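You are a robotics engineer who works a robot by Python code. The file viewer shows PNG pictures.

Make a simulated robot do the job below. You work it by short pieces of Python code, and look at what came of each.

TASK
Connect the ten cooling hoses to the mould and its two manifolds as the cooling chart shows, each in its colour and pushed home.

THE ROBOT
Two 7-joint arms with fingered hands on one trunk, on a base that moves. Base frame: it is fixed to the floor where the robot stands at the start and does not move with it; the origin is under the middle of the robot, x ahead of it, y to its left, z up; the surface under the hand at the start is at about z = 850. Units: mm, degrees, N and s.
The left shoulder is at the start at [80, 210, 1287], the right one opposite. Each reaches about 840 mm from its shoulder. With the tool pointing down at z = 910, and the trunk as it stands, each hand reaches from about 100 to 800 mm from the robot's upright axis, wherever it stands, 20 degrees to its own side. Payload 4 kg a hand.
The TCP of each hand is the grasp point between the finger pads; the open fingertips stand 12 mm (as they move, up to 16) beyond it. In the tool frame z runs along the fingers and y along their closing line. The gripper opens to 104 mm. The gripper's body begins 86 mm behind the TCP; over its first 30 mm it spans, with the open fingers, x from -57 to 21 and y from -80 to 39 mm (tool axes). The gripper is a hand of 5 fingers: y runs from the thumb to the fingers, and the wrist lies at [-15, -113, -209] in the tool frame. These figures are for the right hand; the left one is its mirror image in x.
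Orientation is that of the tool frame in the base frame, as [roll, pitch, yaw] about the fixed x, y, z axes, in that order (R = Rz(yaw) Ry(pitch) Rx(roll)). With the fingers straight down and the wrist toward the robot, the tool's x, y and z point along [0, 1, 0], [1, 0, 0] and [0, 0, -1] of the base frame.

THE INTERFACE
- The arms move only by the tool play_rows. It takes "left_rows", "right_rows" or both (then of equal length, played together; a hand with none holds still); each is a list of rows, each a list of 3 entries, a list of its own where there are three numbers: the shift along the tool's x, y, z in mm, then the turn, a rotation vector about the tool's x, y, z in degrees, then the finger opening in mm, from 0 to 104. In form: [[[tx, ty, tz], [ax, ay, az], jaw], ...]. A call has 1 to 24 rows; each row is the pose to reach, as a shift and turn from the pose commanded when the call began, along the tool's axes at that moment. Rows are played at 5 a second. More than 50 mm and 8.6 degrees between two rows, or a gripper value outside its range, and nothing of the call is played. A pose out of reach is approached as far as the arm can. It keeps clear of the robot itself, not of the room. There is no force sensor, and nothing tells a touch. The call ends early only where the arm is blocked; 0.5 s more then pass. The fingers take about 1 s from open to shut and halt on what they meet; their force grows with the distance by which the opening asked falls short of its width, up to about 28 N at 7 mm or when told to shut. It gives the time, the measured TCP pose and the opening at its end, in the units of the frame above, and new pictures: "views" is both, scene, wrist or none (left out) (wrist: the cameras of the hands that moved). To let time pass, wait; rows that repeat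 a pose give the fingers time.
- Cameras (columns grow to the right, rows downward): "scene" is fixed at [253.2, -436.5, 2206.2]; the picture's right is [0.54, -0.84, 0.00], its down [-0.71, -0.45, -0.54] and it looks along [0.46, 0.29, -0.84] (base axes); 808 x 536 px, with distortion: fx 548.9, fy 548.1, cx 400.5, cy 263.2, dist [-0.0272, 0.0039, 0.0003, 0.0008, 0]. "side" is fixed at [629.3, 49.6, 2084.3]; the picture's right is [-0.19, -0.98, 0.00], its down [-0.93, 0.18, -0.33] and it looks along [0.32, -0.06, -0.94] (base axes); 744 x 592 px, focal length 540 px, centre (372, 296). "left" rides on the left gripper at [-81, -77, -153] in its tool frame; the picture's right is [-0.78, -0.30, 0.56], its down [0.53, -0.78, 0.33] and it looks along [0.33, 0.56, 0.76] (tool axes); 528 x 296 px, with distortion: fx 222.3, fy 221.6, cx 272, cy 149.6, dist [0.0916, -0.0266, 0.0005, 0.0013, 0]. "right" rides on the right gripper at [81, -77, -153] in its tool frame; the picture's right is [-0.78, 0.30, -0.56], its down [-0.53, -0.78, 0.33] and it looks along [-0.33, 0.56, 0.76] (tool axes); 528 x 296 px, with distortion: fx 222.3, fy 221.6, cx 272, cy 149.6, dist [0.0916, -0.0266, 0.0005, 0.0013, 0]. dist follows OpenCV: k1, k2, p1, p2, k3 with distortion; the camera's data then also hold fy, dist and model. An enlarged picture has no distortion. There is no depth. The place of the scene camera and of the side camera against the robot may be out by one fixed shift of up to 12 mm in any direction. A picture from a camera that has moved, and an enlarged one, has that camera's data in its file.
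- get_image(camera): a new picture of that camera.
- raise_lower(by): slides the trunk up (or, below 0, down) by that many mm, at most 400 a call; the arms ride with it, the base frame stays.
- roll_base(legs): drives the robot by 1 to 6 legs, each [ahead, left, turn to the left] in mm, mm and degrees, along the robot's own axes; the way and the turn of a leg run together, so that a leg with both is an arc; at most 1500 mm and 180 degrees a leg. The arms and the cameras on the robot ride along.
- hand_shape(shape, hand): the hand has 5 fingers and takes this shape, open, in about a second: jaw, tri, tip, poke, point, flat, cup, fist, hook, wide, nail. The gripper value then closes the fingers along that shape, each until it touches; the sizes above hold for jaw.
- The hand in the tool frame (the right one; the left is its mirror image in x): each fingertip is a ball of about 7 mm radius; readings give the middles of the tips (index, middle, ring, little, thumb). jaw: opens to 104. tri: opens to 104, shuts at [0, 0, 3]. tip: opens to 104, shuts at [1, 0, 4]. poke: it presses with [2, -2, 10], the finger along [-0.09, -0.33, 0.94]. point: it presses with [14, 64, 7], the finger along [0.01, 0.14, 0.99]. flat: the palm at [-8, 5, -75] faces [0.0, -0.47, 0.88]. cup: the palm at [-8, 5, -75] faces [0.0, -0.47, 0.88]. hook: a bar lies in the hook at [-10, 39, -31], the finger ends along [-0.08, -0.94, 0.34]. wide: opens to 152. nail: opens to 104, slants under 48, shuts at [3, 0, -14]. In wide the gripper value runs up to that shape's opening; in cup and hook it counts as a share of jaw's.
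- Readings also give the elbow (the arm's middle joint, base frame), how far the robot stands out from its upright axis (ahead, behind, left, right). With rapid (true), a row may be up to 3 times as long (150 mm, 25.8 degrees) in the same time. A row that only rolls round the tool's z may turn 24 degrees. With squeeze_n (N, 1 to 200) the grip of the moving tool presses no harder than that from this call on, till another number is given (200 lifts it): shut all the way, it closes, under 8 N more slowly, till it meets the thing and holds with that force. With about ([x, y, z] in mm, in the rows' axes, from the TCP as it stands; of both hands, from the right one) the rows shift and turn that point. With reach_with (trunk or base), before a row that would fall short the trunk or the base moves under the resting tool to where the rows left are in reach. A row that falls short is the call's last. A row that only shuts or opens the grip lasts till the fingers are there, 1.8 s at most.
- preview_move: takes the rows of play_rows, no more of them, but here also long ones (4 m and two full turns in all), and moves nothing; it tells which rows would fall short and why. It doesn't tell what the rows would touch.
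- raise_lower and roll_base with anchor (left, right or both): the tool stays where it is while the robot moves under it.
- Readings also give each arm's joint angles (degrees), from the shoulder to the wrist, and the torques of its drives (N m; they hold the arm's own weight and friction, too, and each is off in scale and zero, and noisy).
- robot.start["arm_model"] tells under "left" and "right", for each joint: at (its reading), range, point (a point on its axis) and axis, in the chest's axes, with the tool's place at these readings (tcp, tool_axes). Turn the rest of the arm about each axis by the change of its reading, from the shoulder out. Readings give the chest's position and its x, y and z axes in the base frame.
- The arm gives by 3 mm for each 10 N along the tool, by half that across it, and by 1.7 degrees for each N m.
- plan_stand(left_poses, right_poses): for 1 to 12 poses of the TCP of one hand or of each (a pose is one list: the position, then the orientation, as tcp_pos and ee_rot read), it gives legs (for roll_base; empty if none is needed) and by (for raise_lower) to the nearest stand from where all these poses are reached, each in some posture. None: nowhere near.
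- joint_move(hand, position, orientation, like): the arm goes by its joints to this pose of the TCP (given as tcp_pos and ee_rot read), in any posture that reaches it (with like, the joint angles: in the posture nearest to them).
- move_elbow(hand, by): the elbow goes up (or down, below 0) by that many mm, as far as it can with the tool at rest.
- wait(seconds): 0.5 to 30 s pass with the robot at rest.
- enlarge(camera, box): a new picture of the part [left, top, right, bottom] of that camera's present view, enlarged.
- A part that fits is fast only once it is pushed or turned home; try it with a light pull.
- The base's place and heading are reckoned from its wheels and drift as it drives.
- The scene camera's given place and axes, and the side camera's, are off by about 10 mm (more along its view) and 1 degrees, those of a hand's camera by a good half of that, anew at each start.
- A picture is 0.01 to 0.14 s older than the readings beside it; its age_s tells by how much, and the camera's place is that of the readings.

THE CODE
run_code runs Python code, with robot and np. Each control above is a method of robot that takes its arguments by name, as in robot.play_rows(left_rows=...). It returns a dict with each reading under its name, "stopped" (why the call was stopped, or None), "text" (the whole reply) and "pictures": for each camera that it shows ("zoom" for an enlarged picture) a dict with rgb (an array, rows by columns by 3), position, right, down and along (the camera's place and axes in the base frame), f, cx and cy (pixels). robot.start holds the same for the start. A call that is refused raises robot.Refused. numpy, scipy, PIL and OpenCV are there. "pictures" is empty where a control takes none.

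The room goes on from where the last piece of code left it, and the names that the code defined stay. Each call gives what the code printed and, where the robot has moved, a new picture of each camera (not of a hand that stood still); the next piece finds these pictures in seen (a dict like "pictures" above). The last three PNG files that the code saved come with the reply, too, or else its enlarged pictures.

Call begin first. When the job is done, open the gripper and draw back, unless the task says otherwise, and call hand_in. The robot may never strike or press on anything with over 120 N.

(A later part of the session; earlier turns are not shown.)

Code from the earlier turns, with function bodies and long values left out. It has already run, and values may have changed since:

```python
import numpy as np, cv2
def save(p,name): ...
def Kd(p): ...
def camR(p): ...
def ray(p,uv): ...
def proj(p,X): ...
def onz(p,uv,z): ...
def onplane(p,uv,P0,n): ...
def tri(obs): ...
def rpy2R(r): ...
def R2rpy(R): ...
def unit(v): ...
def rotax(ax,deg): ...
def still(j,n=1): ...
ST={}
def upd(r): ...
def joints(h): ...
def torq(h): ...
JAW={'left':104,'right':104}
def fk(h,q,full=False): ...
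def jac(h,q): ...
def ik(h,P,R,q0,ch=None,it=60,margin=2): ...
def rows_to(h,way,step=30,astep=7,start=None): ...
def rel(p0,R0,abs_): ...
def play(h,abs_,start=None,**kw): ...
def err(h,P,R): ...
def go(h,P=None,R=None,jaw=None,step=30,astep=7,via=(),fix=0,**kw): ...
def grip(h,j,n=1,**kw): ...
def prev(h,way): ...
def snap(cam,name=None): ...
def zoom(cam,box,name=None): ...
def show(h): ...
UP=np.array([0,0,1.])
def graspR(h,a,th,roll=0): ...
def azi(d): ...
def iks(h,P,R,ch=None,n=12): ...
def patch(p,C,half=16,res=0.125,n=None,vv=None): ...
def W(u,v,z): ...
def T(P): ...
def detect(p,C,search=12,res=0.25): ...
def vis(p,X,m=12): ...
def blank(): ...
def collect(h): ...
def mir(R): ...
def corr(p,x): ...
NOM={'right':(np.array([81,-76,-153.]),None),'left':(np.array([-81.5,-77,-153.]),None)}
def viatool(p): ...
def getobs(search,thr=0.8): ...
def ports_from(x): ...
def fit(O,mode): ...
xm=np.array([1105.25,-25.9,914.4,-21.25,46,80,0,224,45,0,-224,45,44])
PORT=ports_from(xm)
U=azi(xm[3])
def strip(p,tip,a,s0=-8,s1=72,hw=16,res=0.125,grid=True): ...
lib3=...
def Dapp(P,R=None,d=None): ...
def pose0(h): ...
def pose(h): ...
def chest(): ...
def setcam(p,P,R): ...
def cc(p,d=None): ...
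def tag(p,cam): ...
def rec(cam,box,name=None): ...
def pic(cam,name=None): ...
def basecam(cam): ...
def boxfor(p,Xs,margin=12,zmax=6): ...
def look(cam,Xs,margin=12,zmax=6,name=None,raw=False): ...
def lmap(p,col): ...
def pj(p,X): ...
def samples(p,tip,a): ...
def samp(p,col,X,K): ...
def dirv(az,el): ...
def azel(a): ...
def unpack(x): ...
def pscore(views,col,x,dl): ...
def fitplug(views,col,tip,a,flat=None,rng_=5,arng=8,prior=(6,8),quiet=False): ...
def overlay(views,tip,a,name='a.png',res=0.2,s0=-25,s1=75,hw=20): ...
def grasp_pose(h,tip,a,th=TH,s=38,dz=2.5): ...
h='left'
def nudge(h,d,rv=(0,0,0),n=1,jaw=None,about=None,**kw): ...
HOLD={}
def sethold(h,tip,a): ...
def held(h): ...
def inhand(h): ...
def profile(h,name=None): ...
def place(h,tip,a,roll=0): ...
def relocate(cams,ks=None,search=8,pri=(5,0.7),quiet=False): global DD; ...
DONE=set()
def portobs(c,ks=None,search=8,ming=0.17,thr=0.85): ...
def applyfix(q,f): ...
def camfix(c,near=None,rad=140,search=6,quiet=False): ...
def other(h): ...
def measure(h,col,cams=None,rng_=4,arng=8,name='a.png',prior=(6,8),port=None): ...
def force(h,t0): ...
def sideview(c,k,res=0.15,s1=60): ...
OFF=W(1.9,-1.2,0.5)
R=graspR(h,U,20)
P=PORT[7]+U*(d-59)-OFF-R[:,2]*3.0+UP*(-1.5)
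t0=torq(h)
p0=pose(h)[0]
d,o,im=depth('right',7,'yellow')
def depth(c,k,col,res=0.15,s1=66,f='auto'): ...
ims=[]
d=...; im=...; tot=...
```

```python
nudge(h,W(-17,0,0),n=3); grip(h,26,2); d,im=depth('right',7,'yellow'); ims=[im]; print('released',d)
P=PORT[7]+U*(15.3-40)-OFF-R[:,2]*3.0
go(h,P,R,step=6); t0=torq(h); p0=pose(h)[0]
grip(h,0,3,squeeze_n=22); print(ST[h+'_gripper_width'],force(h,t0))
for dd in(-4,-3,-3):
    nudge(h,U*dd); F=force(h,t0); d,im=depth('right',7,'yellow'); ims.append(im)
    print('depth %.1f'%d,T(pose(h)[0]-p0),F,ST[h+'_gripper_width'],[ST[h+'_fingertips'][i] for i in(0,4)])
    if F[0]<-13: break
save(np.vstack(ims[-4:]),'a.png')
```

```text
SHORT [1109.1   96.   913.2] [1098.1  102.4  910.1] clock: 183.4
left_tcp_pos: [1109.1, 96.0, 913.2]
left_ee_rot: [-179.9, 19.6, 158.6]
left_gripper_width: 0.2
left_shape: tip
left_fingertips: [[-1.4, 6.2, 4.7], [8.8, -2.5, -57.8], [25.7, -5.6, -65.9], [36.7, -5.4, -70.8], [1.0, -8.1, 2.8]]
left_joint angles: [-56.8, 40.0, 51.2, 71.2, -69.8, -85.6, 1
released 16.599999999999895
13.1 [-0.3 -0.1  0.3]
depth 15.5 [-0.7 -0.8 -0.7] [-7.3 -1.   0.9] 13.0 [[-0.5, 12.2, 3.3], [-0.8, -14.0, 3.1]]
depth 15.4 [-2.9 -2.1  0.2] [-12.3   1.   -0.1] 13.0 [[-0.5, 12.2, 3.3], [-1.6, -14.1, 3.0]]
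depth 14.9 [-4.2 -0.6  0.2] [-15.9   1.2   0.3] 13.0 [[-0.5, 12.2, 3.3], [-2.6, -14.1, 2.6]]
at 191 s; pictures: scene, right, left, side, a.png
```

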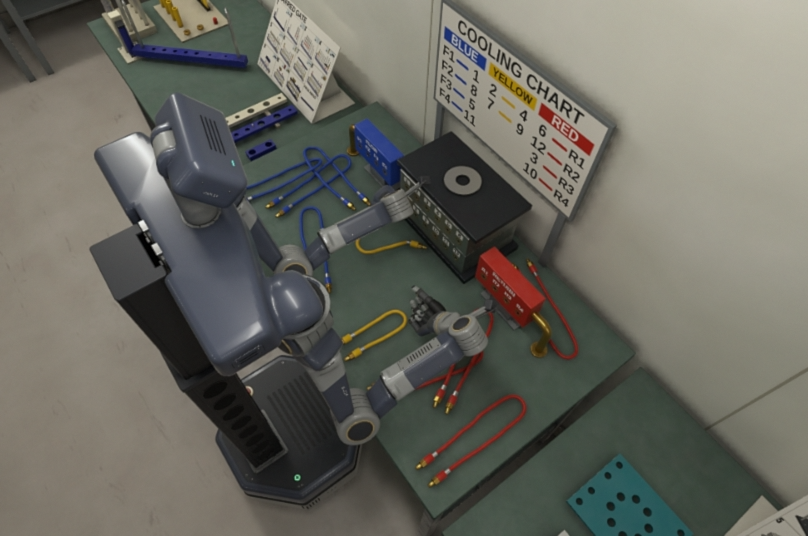

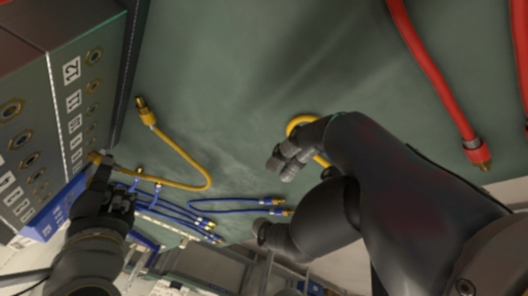

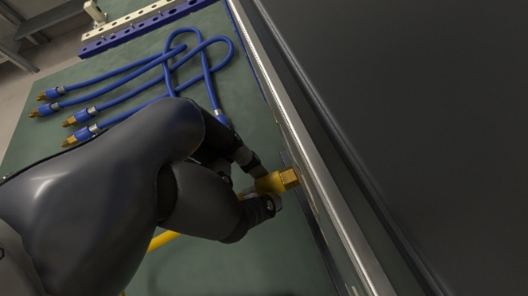

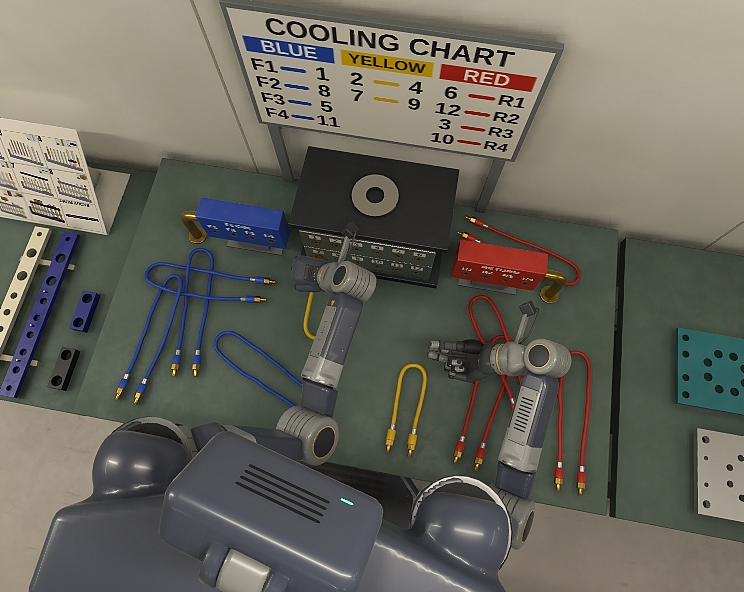

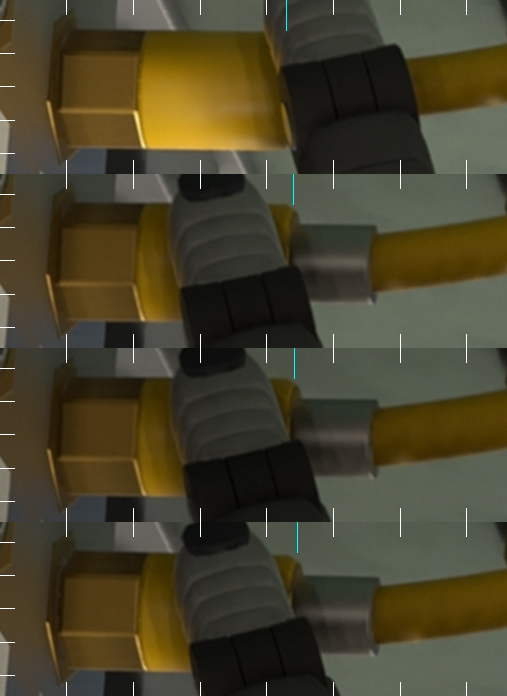

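```python
nudge(h,U*10,n=2); nudge(h,U*9,n=3); print(force(h,t0)); nudge(h,-U*9,n=2); print(force(h,t0))
grip(h,25,2); nudge(h,W(-35,0,60),n=4)
d,im=depth('right',7,'yellow'); print('depth',d); save(im,'a.png'); DONE.add(7)
go(h,W(820,640,1060),graspR(h,azi(xm[3]-50),15))
upd(robot.hand_shape(shape='tri',hand=h)); grip(h,32)
save(rec('side',[270,230,450,400]),'b.png')
```

```text
[13.5 -0.9  1.6]
[-2.5  0.1 -1.2]
depth 14.799999999999898
at 201 s; pictures: scene, left, side, a.png, b.png
```

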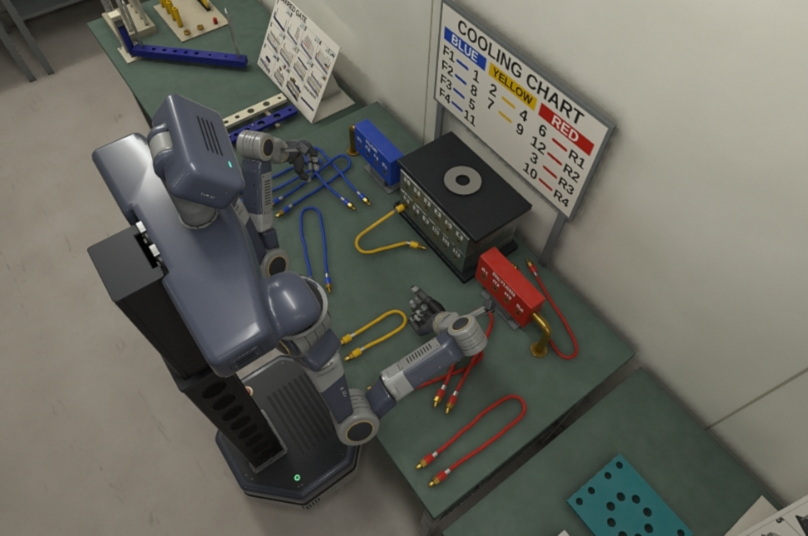

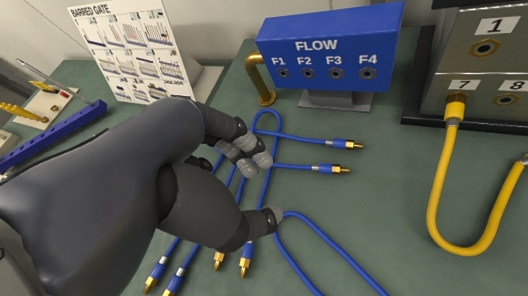

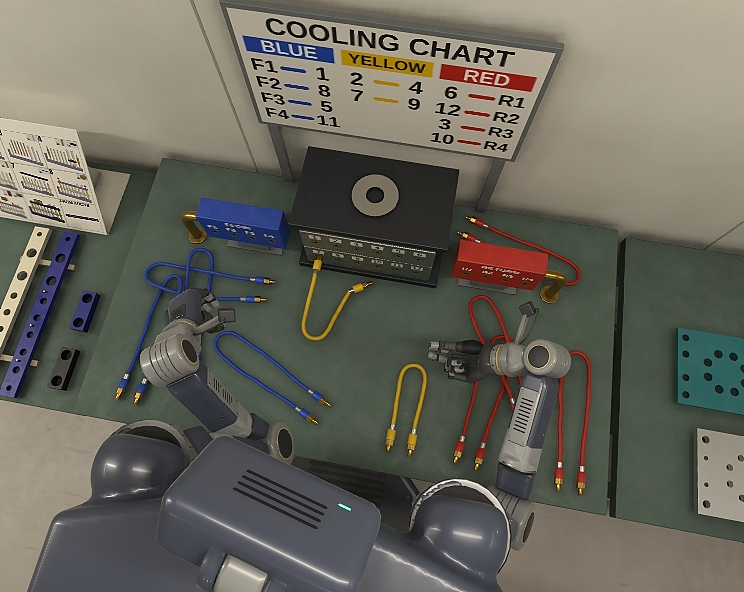

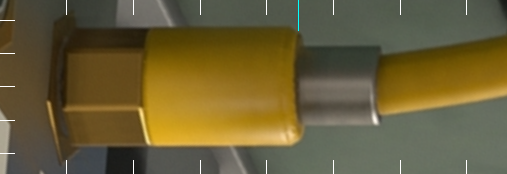

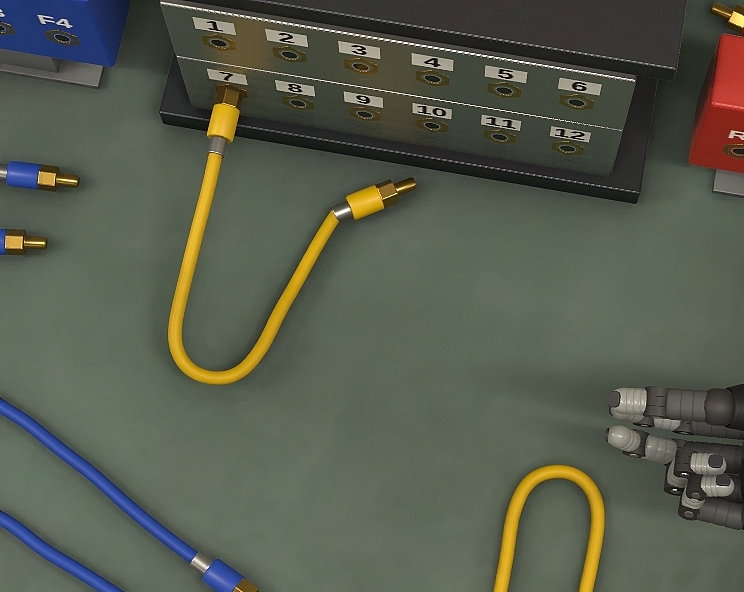

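```python
lib4 = r'''
def handpts(h,op=18,shape='tri'):
    e=(op-18)/2
    S=[(0,-16-e,3,8),(0,-22-e,-6,8),(0,-27-e,-15,9),(0,-31-e*.7,-31,10),(0,-35-e*.5,-48,12),(0,-30,-65,16),(0,-25,-80,22),
       (9,16+e,4,8),(9,25+e,-5,8),(9,29+e,-17,8),(9,32+e*.8,-29,8),(8,33+e*.4,-50,9),(8,33,-70,12),
       (-25,-7,-55,9),(-36,-8,-61,9),(-27,15,-45,10),(-42,15,-52,10),(-27,30,-55,11),(-45,28,-65,11),
       (0,12,-90,24),(-34,12,-90,24),(-15,-35,-115,38),(-15,-72,-153,42),(-15,-113,-209,55),(86,-86,-166,22),(60,-82,-162,10),(40,-80,-160,10)]
    if shape=='tri': S+=[(-9,16+e,4,8),(-9,29+e,-6,8),(-9,36+e,-19,8),(-10,43+e*.8,-32,8),(-10,40+e*.4,-52,9),(-10,38,-72,11)]
    else: S+=[(-9,-4,-46,8),(-9,10,-38,9),(-10,30,-40,10)]
    S=np.array(S,float)
    if h=='left': S[:,0]*=-1
    return S
BOX={'mould':((1041,229,850),(1250,524,1040)),'top':((1043,206,1037),(1250,547,1058)),'base':((1032,206,850),(1260,547,870)),'ring':((1098,330,1058),(1192,422,1068)),
     'R':((1040,-8,920),(1090,181,1026)),'Rstand':((1035,35,850),(1095,140,920)),'Rpipe':((1050,-80,850),(1080,-8,990)),
     'F':((1040,572,920),(1090,761,1026)),'Fstand':((1035,612,850),(1095,718,920)),'Fpipe':((1050,761,850),(1080,833,990)),
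     'sign':((1240,20,1100),(1290,740,1500)),'wall':((1280,-900,0),(1400,1500,2500))}
def clear(h,P,R,op=18,shape='tri',skip=(),table=False):
    S=handpts(h,op,shape); X=np.array([T(x) for x in P+S[:,:3]@R.T]); r=S[:,3]; out={}
    for k,(lo,hi) in BOX.items():
        d=np.linalg.norm(np.maximum(np.maximum(np.array(lo)-X,X-np.array(hi)),0),axis=1)-r; out[k]=d.min()
    for k in DONE:
        if k in skip: continue
        c=T(PORT[k]); s=np.clip(c[0]-X[:,0],0,36); out[k]=(np.linalg.norm(X-(c-np.c_[s,0*s,0*s]),axis=1)-r-9).min()
    if table: out['table']=(X[:,2]-r-850).min()
    k=min(out,key=out.get); return round(float(out[k]),1),k
def pathclear(h,way,op=None,shape='tri',skip=(),table=False):
    ab=rows_to(h,way,15,4); c=[clear(h,P,R,JAW[h] if op is None else op,shape,skip,table) for P,R,_ in ab]
    return min(c,key=lambda x:x[0])
def sgo(h,way,step=30,astep=7,minc=4,op=None,skip=(),force_=False,**kw):
    way=[(w[0],w[1],w[2] if len(w)>2 else None) for w in way]
    c=pathclear(h,way,max(18,JAW[h]) if op is None else op,ST[h+'_shape'],skip)
    if c[0]<minc: raise RuntimeError('clearance %s'%(c,))
    p0,R0_=pose(h); ab=rows_to(h,way,step=1000,astep=50)
    if len(ab)<=24 and not force_:
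        t=robot.preview_move(**{h+'_rows':rel(p0,R0_,ab)})['text']
        if 'every row is in reach' not in t: raise RuntimeError('reach: '+t.split('\n')[0])
    r=play(h,rows_to(h,way,step,astep),**kw)
    if r['stopped']: raise RuntimeError('stopped '+str(r['stopped']))
    return r
def shape(h,s,op):
    if ST[h+'_shape']!=s: upd(robot.hand_shape(shape=s,hand=h))
    grip(h,op,2)
def pushhome(h,k,col,d0,OFF,th=20,roll=0,maxlag=12.0,name='p.png'):
    """hand is clear above the plug; pinch behind the shoulder and push"""
    o=other(h); R=graspR(h,U,th,roll); P=PORT[k]+U*(d0-57.5)-OFF-R[:,2]*3.0+UP*(-0.8)
    sgo(h,[(P+UP*55-U*45,R)]); shape(h,'tip',24)
    sgo(h,[(P+UP*22,R)],skip=(k,),minc=1); go(h,P,R,step=8)
    e,_=err(h,P,R)
    t0=torq(h); grip(h,0,3,squeeze_n=14); p0=pose(h)[0]; w=ST[h+'_gripper_width']; tips=[ST[h+'_fingertips'][i] for i in(0,4)]
    print('  pinch err',T(e),'w',w,tips,force(h,t0))
    ims=[depth(o,k,col)[1]]; tot=0; log=[]
    for dd in(8,4,3,3,2,2,2,2,2,2):
        nudge(h,U*dd,n=2 if dd>4 else 1); tot+=dd; adv=(pose(h)[0]-p0)@U; F=force(h,t0); log.append((tot,round(adv,1),round(F[0]),round(F[1]),round(F[2])))
        if F[0]>=29 or (tot-adv>=maxlag and F[0]>26) or adv>15.5-d0+13: break
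    print('  push',log); ims.append(depth(o,k,col)[1])
    back=tot-adv+3
    p,R1=pose(h); play(h,[(p-U*back*s,R1,0) for s in(0.5,1)]+[(p-U*back,R1,0)],start=(p,R1)) if back<11 else upd(robot.play_rows(**{h+'_rows':rel(p,R1,[(p-U*back*s,R1,0) for s in(0.33,0.66,1)])},views='none'))
    grip(h,23,2); nudge(h,W(-8,0,30),n=3); nudge(h,W(-35,0,30),n=2)
    d,im=depth(o,k,col); ims.append(im); print('  DEPTH',k,round(d,1)); save(np.vstack(ims),name)
    return d
'''
open('lib4.py','w').write(lib4); exec(lib4)
d=pushhome('left',7,'yellow',14.8,OFF)
```

```text
pinch err [-1.2  0.2  0.3] w 6.4 [[-0.9, 10.3, 3.7], [0.1, -10.0, 3.0]] [0.3 1.8 0.4]
  push [(8, np.float64(-2.9), 23, -3, 3), (12, np.float64(-1.9), 29, -5, 4)]
  DEPTH 7 15.1
at 216 s; pictures: scene, left, side, p.png
```

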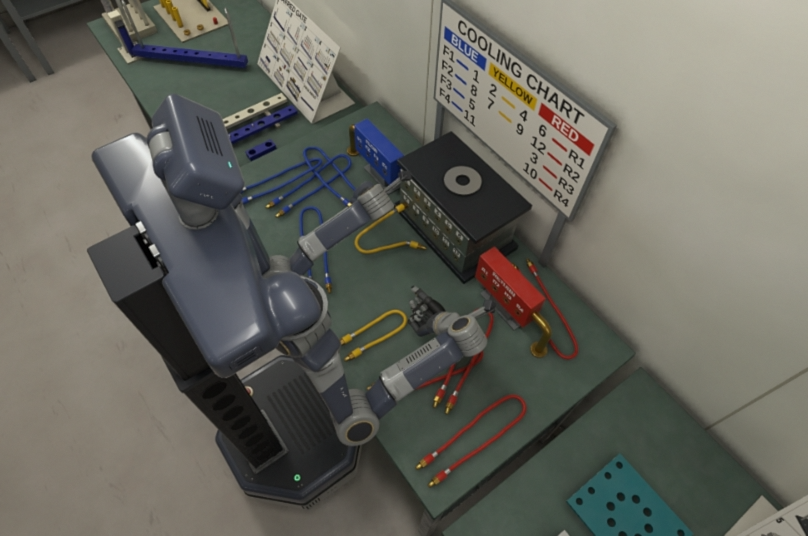

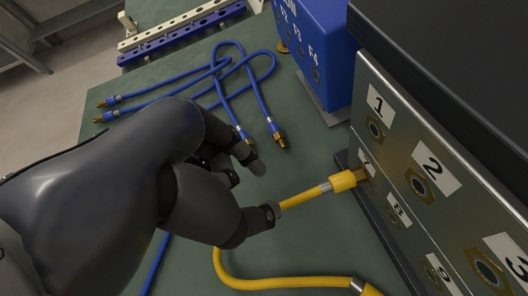

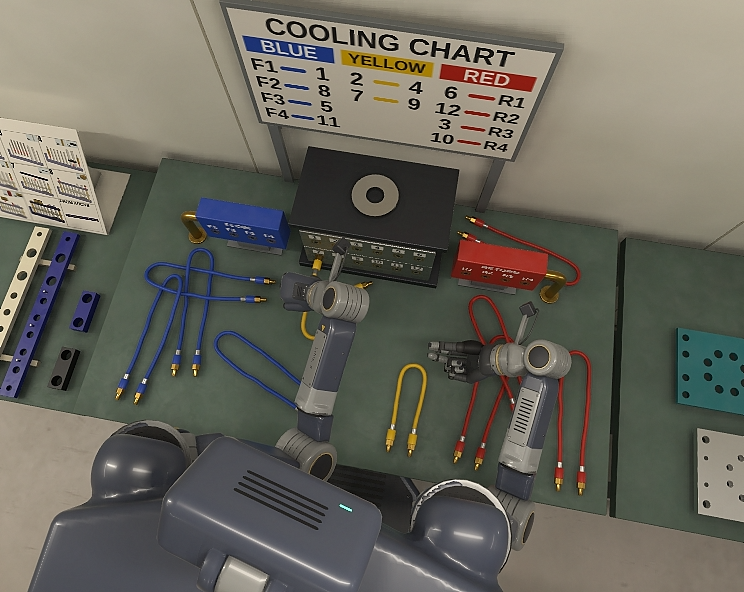

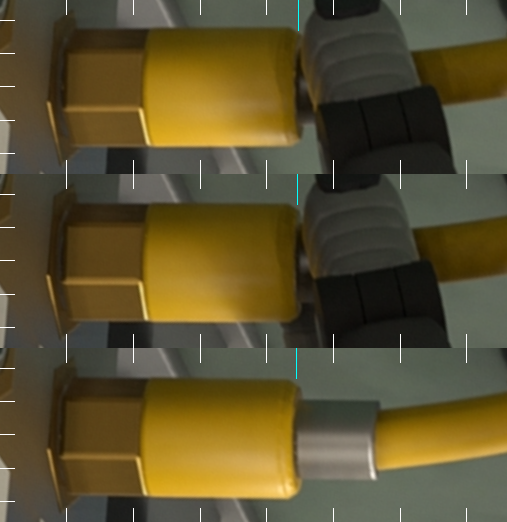

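```python
sgo(h,[(W(850,620,1020),graspR(h,azi(xm[3]-50),15))]); shape(h,'tri',32)
def findplug(col,tip_px,fer_px,cams=('side','scene'),src='side',z=859,name='a.png',rng_=8,arng=14):
    b=basecam(src) if isinstance(src,str) else src
    t=onz(b,tip_px,z); f=onz(b,fer_px,z); a=unit(t-f); t=(t+f)/2+a*27.5
    vs=[look(c,[t+a*15,t-a*70],margin=6) for c in cams]
    t,a=fitplug(vs,col,t,a,flat=z,rng_=rng_,arng=arng); overlay(vs,t,a,name,hw=16); a[2]=0; return t,unit(a)
tip,a_=findplug('yellow',(371,283),(352,291))
for th in(10,20):
    P,R=grasp_pose(h,tip,a_,th=th,dz=-1); print(th,T(P),clear(h,P,R,32))
```

```text
plug tip [1018.   362.3  856.4] az -54.6 el -4.8 sd [0.1 0.1 0.2 0.5 0.9] [('side', 55, 0.15), ('scene', 55, 0.16)]
10 [995.7 393.8 858.9] (-2.4, 'base')
20 [995.3 394.3 858.7] (-1.3, 'base')
at 221 s; pictures: scene, left, side, a.png
```

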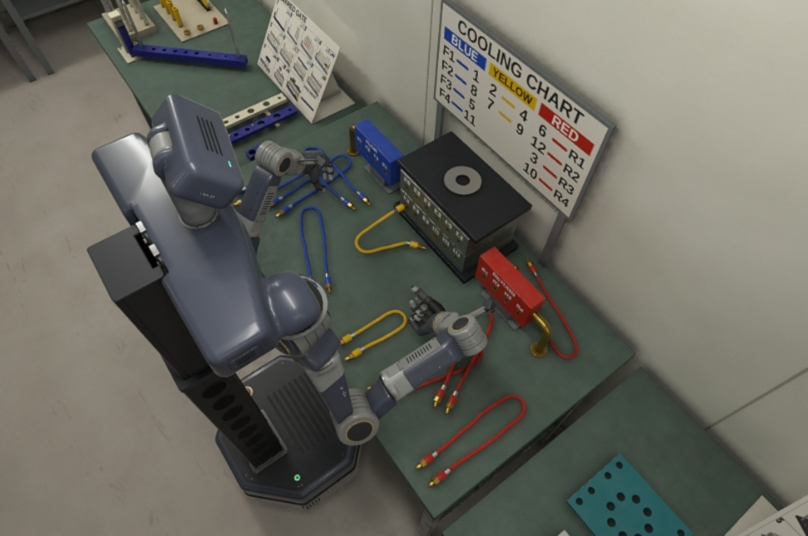

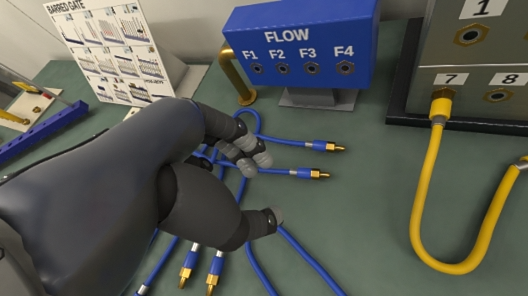

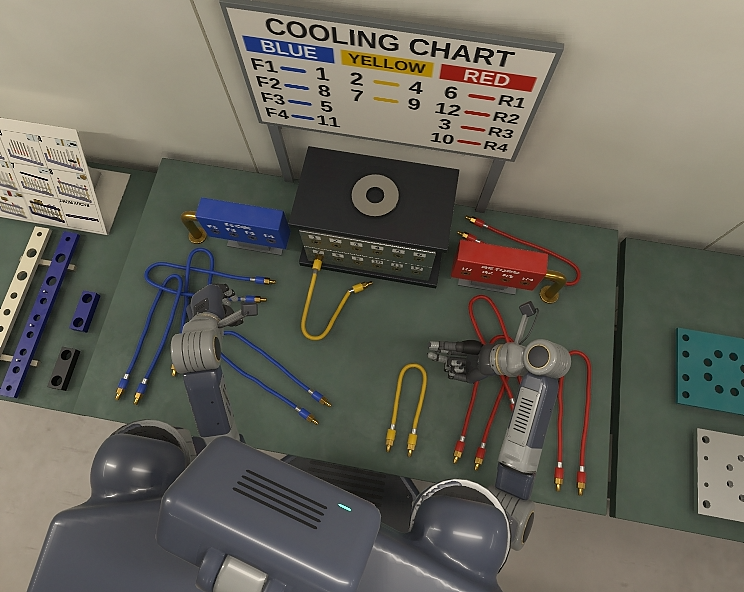

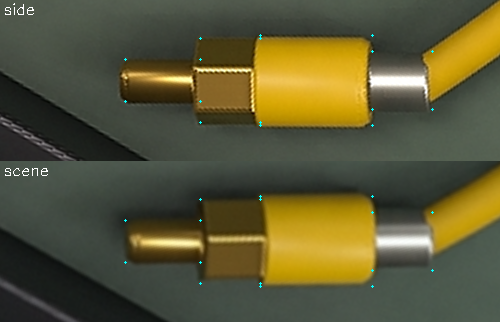

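```python
vs=[look(c,[tip+a_*15,tip-a_*70],margin=6) for c in('side','scene')]
t2,a2=fitplug(vs,'yellow',tip,a_,prior=(4,10))
mid=tip-a_*38; mid[2]=859
for dyaw in(0,10,20,30):
    for op in(32,28):
        aa=rotax(UP,dyaw)@a_; P,R=grasp_pose(h,mid+aa*38,aa,th=10,dz=-1); print(dyaw,op,clear(h,P,R,op),clear(h,P+UP*40,R,op))
```

```text
plug tip [1018.2  362.4  856.1] az -54.5 el -5.0 sd [0.2 0.1 0.3 0.4 0.9] [('side', 55, 0.15), ('scene', 54, 0.17)]
0 32 (-2.4, 'base') (4.4, 'mould')
0 28 (-0.8, 'base') (5.8, 'mould')
10 32 (0.2, 'base') (7.9, 'mould')
10 28 (1.6, 'base') (9.3, 'mould')
20 32 (3.7, 'base') (12.2, 'mould')
20 28 (4.8, 'base') (13.3, 'mould')
30 32 (7.9, 'base') (16.9, 'mould')
30 28 (8.5, 'mould') (17.2, 'top')
at 221 s; pictures: 600_zoom.png, 601_zoom.png
```

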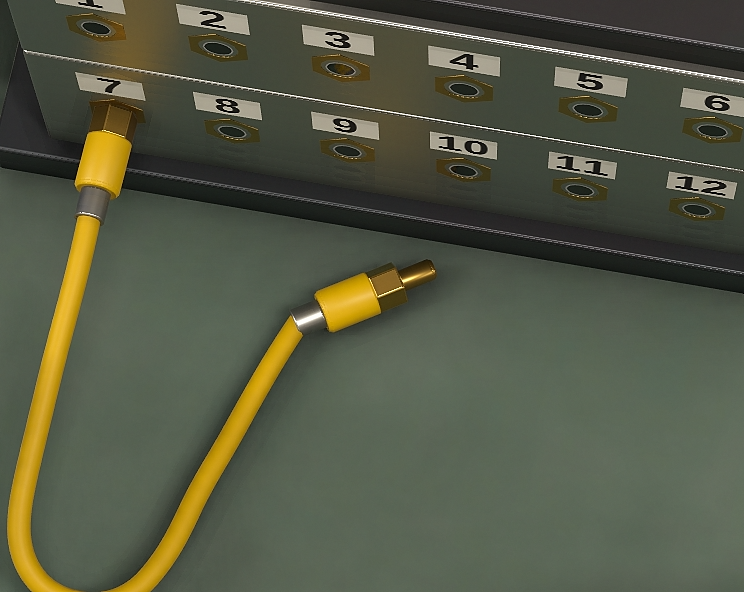

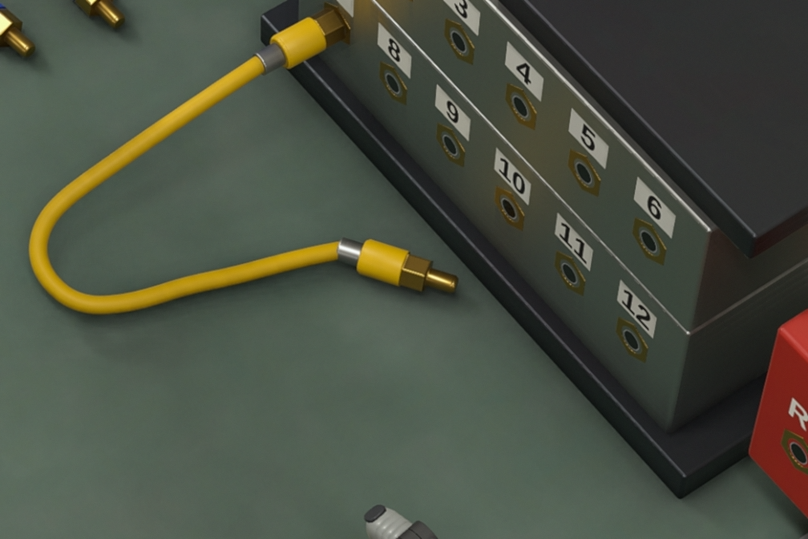

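```python
lib5 = r'''
TH=9
def gpose(h,tip,a,th=None,s=38,z=861.3,dyaw=0):
    th=TH if th is None else th
    a=np.array(a,float); a[2]=0; a=unit(a); mid=tip-a*s; R=graspR(h,rotax(UP,dyaw)@a,th)
    P=mid-R[:,2]*3.5; P[2]=z; return P,R
def hover(h,col,tip,a,dyaw=0,op=32,via=(),hz=45,name='a.png',z=859,rng_=5,arng=8):
    P,R=gpose(h,tip,a,dyaw=dyaw)
    sgo(h,list(via)+[(P+UP*hz,R,op)])
    vs=[look(h,[tip+a*15,tip-a*70],margin=8)]
    t,a2=fitplug(vs,col,tip,a,flat=z,rng_=rng_,arng=arng,prior=(5,6)); overlay(vs,t,a2,name,hw=16)
    a2[2]=0; return t,unit(a2)
def grab(h,col,tip,a,dyaw=0,z=861.3,s=38,lift=(0,0,50),minc=1.5,name='b.png',sq=10):
    P,R=gpose(h,tip,a,dyaw=dyaw,z=z,s=s)
    sgo(h,[(P+UP*12,R)],step=15,minc=minc); c=clear(h,P,R,JAW[h])
    if c[0]<minc: raise RuntimeError('clearance %s'%(c,))
    go(h,P,R,step=4)
    sx=1 if h=='right' else -1; at=np.array([sx*np.cos(np.radians(TH)),0,np.sin(np.radians(TH))]); HOLD[h]=(np.array([0,0,3.7])+at*s,at)
    print('  at',T(pose(h)[0]),'err',T(P-pose(h)[0]))
    grip(h,0,3,squeeze_n=sq); w0=ST[h+'_gripper_width']
    nudge(h,W(*lift),n=6); w=ST[h+'_gripper_width']
    print('  width',w0,w,[ST[h+'_fingertips'][i] for i in(0,1,4)])
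    t,a2=held(h); save(look(h,[t+a2*15,t-a2*70],margin=8),name)
    return w>10
def helper(o,k,du=0,dz=0,dist=290):
    sg=1 if o=='left' else -1; t=T(PORT[k])
    return W(850+du,t[1]+sg*dist,985+dz),graspR(o,U,0,roll=85)
'''
open('lib5.py','w').write(lib5); exec(lib5)
sgo('right',[helper('right',9)])
tip,a_=hover(h,'yellow',tip,a_,dyaw=20,op=31,via=[(W(930,450,980),graspR(h,azi(xm[3]-35),TH))],hz=35)
ok=grab(h,'yellow',tip,a_,dyaw=20,lift=(-25,0,45))
```

```text
plug tip [1016.   361.1  862.2] az -58.2 el 6.0 sd [0.1 0.2 0.3 0.4 1.3] [('left', 52, 0.12)]
  at [995.9 395.  862.9] err [-0.3 -1.3 -1.6]
  width 15.2 15.1 [[-8.7, 12.6, 4.1], [8.1, 16.1, 3.3], [-0.1, -14.6, 3.3]]
at 231 s; pictures: scene, right, left, side, a.png, b.png
```

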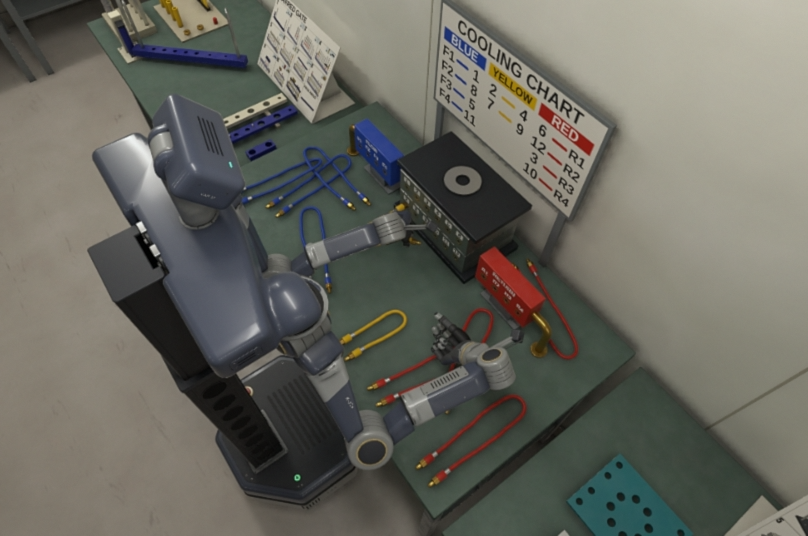

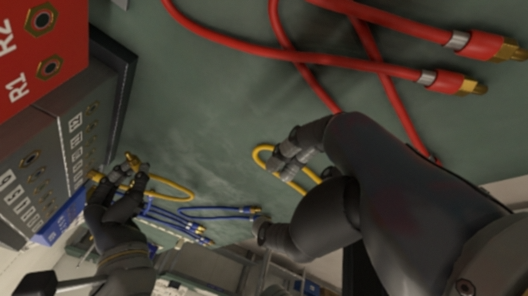

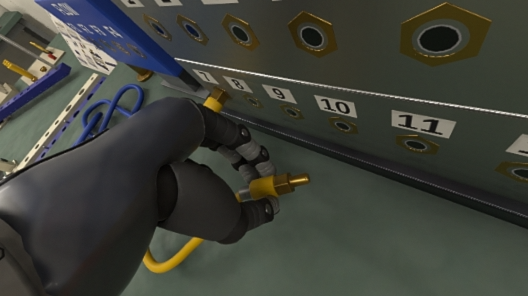

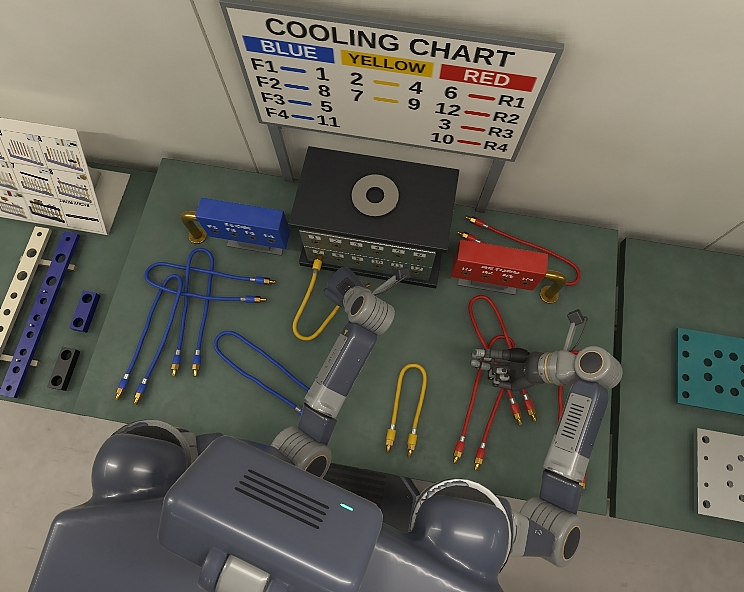

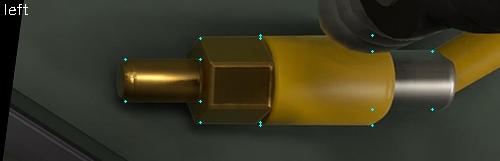

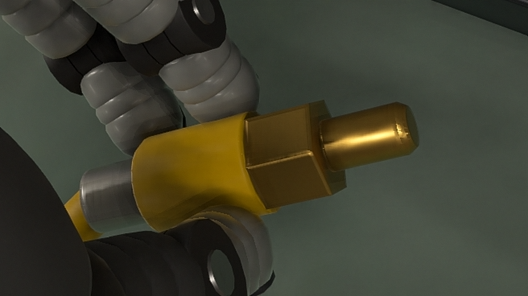

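```python
lib3=lib3.replace("sig[2]=0.3; sig[4]=1.5","sig[2]=0.05; sig[4]=0.3"); open('lib3.py','w').write(lib3); exec(lib3[lib3.index('def fitplug'):lib3.index('def overlay')])
FIX={}
def measure(h,col,cams=None,rng_=4,arng=8,name='a.png',prior=(6,8),port=None):
    tip,a=held(h); vs=[]
    for c in (cams or (h,other(h))):
        f=camfix(c,PORT[port],rad=150) if (port is not None and c in('left','right')) else None
        if port is not None and c in('left','right'):
            if f is None: f=FIX.get(c)
            FIX[c]=f
        if not vis(basecam(c),tip): continue
        vs.append(applyfix(look(c,[tip+a*20,tip-a*62],margin=10),f))
    tip,a=fitplug(vs,col,tip,a,rng_=rng_,arng=arng,prior=prior); sethold(h,tip,a); print('  ',inhand(h),'w',ST[h+'_gripper_width'])
    if port is not None: print('   tip-port',T(tip-PORT[port]))
    overlay(vs,tip,a,name,hw=16); return vs
HOLD[h]=(np.array([0,0,3.7])+rotax([0,0,1],12)@HOLD[h][1]*38,rotax([0,0,1],12)@HOLD[h][1]); print(inhand(h))
grip(h,0,2,squeeze_n=16)
sgo(h,[place(h,PORT[9]-U*70,U)],step=15,astep=5)
vs=measure(h,'yellow',port=9,arng=12)
P,R=place(h,PORT[9]+U*11,U); print(clear(h,P,R))
```

```text
sleeve mid in tool [0.  0.  3.7] tilt 9.2 yaw -11.9
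  fix left [ 0.2 -1.8 -0.3] [0.02, -0.1, -0.17] [(4, 0.85), (9, 0.75), (10, 0.76)] res 0.14
  fix right [ 0.2 -0.4 -1.1] [-0.03, 0.02, -0.01] [(2, 0.87), (8, 0.81), (3, 0.84), (4, 0.89), (9, 0.83), (10, 0.87), (11, 0.89), (12, 0.9)] res 0.09
plug tip [971.7 397.  914.3] az -2.7 el 0.1 sd [0.1 0.2 0.1 0.5 0.4] [('left', 36, 0.16), ('right', 37, 0.08)]
   sleeve mid in tool [-0.4 -1.9  4.7] tilt 9.5 yaw -14.2 w 14.0
   tip-port [-67.7  -2.4  -0.1]
(8.7, 'ring')
at 234 s; pictures: scene, left, side, a.png
```

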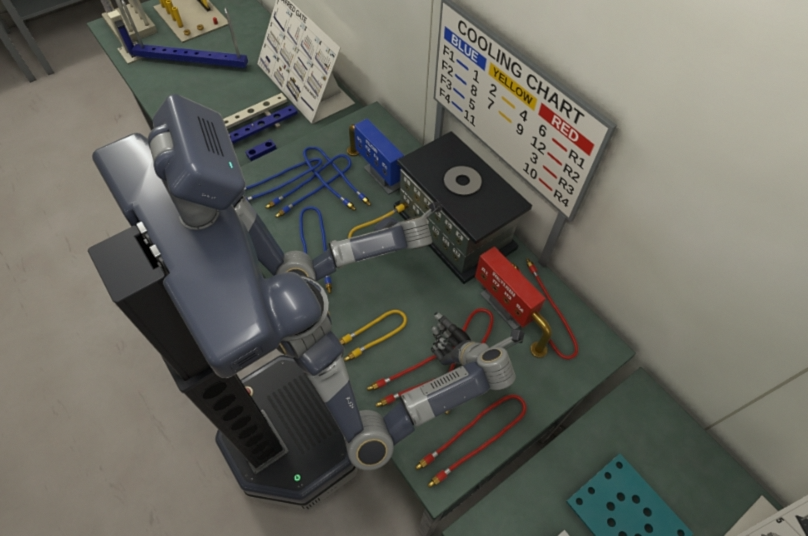

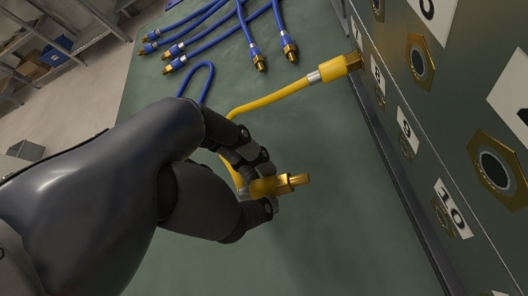

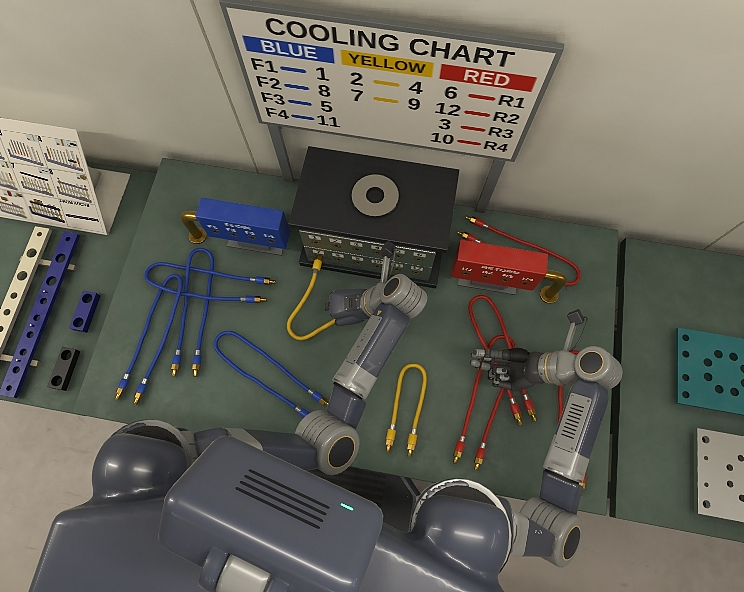

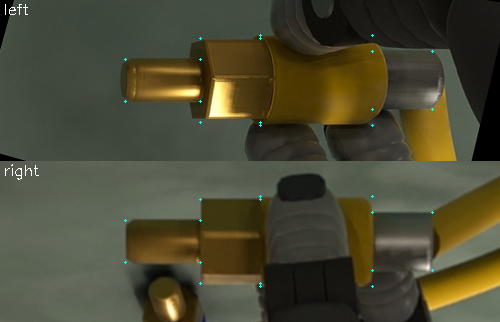

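```python
def align(h,k,col,so=55,tol=0.9,name='a.png',n=3,roll=0):
    for i in range(n):
        sgo(h,[place(h,PORT[k]-U*so,U,roll)],step=12,astep=4,minc=1)
        measure(h,col,port=k,rng_=2.5,arng=5,name=name,prior=(3,5))
        t,a=held(h); e=T(t-PORT[k]); ang=np.degrees(np.arccos(min(1,a@U)))
        if np.hypot(e[1],e[2])<2.0 and ang<2.5: return True
    return False
def enter(h,k,col,dep=11,roll=0,name='b.png',minc=1):
    o=other(h); t,a=held(h)
    P,R=place(h,PORT[k]-U*4,U,roll); print('  clear',clear(h,P+U*15,R))
    if clear(h,P+U*15,R)[0]<minc: raise RuntimeError('clearance')
    sgo(h,[(P,R)],step=10,astep=3,minc=minc)
    # helper-only check of the height
    t0_,a0=PORT[k]-U*4,U; f=camfix(o,PORT[k],rad=150,quiet=True); f=FIX.get(o) if f is None else f
    q=applyfix(look(o,[t0_+U*20,t0_-U*62],margin=10),f)
    t1,a1=fitplug([q],col,t0_,a0,rng_=1.5,arng=3,prior=(1.5,2)); nn=unit(np.cross(U,t0_-q['position'])); e=(t1-PORT[k])@nn
    ims=[strip(q,PORT[k],U,-10,66,13,0.15)]
    dz=-e/nn[2]; gap=(PORT[k]-t1)@U; print('  gap %.1f dz %.1f'%(gap,dz))
    if abs(dz)>3: save(ims[0],name); raise RuntimeError('height off')
    if abs(dz)>0.5: nudge(h,UP*dz)
    t0=torq(h); p0=pose(h)[0]; tot=0; log=[]
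    for dd in (gap+3,4,3,2,2,2):
        nudge(h,U*dd,n=2); tot+=dd; F=force(h,t0); adv=(pose(h)[0]-p0)@U; log.append((round(tot,1),round(float(adv),1),round(F[0]),round(F[1]),round(F[2])))
        if F[0]>13 or adv>gap+dep+1: break
    d,im=depth(o,k,col); ims.append(im); print('  enter',log,'depth %.1f'%d); save(np.vstack(ims),name)
    return d,tot-adv
if align(h,9,'yellow'): d,lag=enter(h,9,'yellow')
```

```text
fix left no ports
  fix right [ 0.4 -0.4 -1.2] [-0.04, 0.02, -0.01] [(2, 0.87), (8, 0.81), (3, 0.84), (4, 0.89), (9, 0.77), (10, 0.85), (11, 0.9), (12, 0.92)] res 0.07
plug tip [984.5 398.4 914.3] az -2.1 el 1.5 sd [0.  0.3 0.2 0.8 0.6] [('left', 38, 0.19), ('right', 35, 0.15)]
   sleeve mid in tool [-0.1 -0.9  5.4] tilt 7.5 yaw -16.3 w 14.0
   tip-port [-55.   -1.   -0.1]
  fix left no ports
  fix right [ 0.3 -0.5 -1.1] [-0.04, -0.01, -0.01] [(2, 0.87), (8, 0.79), (3, 0.83), (4, 0.9), (9, 0.83), (10, 0.87), (11, 0.9), (12, 0.93)] res 0.09
plug tip [984.2 399.3 914.1] az -0.0 el -1.3 sd [0.1 0.2 0.1 0.5 0.3] [('left', 42, 0.21), ('right', 36, 0.08)]
   sleeve mid in tool [-0.4  0.3  5.1] tilt 8.9 yaw -16.3 w 14.0
   tip-port [-55.3  -0.1  -0.3]
  clear (7.2, 'ring')
plug tip [1035.5  397.7  914.8] az -3.9 el 1.9 sd [0.7 1.2 0.5 1.5 0.6] [('right', 34, 0.09)]
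  gap 4.0 dz 0.2
  enter [(np.float64(7.0), 7.2, 1, 1, 0), (np.float64(11.0), 11.3, 5, 0, 2), (np.float64(14.0), 10.4, 7, 0, 3), (np.float64(16.0), 13.5, 6, 0, 1), (np.float64(18.0), 13.9, 9, 0, 2), (np.float64(20.0), 15.0, 11, -1, 3)] depth 10.3
at 242 s; pictures: scene, left, side, a.png, b.png
```

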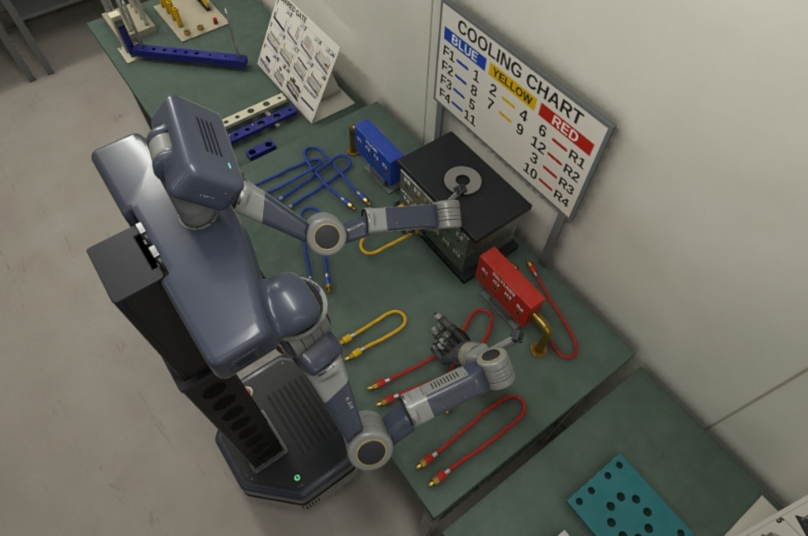

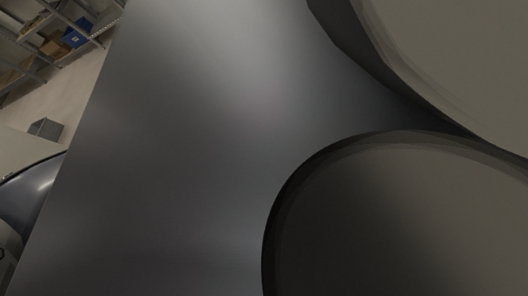

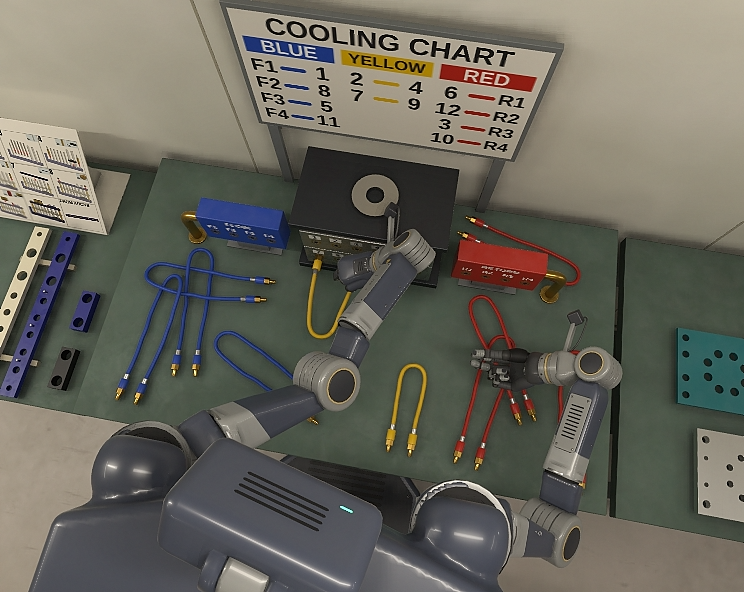

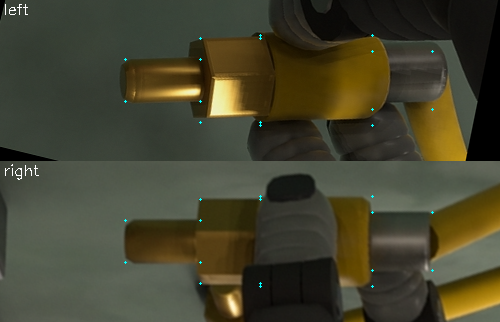

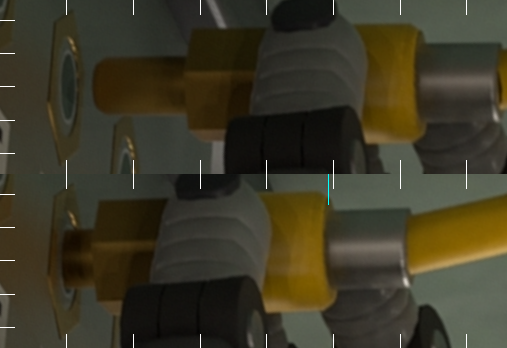

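```python
def rawmove(h,d,n=2,jaw=None):
    p,R=pose(h); j=JAW[h] if jaw is None else jaw; JAW[h]=j
    return upd(robot.play_rows(**{h+'_rows':rel(p,R,[(p+np.array(d)*(i+1)/n,R,j) for i in range(n)])},views='none'))
def offs(h):
    f=FIX.get(h)
    if f is None: return np.zeros(3)
    p,R=pose(h); return f[:3]+np.cross(np.radians(f[3:]),-R@NOM[h][0])
def letgo(h,k,col,lag):
    rawmove(h,-U*max(0,lag-1.0)); grip(h,23,2); nudge(h,W(-8,0,28),n=3); nudge(h,W(-35,0,28),n=2)
    d,im=depth(other(h),k,col); print('  released depth %.1f'%d); return d
OFF=offs(h); print(T(OFF))
d=letgo(h,9,'yellow',lag)
if d>6: d=pushhome(h,9,'yellow',d,OFF)
```

```text
[ 0.6 -1.5 -0.4]
  released depth 10.3
  pinch err [ 0.7 -0.7  0.4] w 6.8 [[-4.5, 9.9, 3.6], [-0.6, -11.1, 3.4]] [ 4.7 -1.7  0.5]
  push [(8, np.float64(2.5), 17, -3, 2), (12, np.float64(2.9), 22, -3, 3), (15, np.float64(4.4), 27, -4, 4), (18, np.float64(7.0), 30, -4, 2)]
  DEPTH 9 10.7
at 261 s; pictures: scene, left, side, p.png
```

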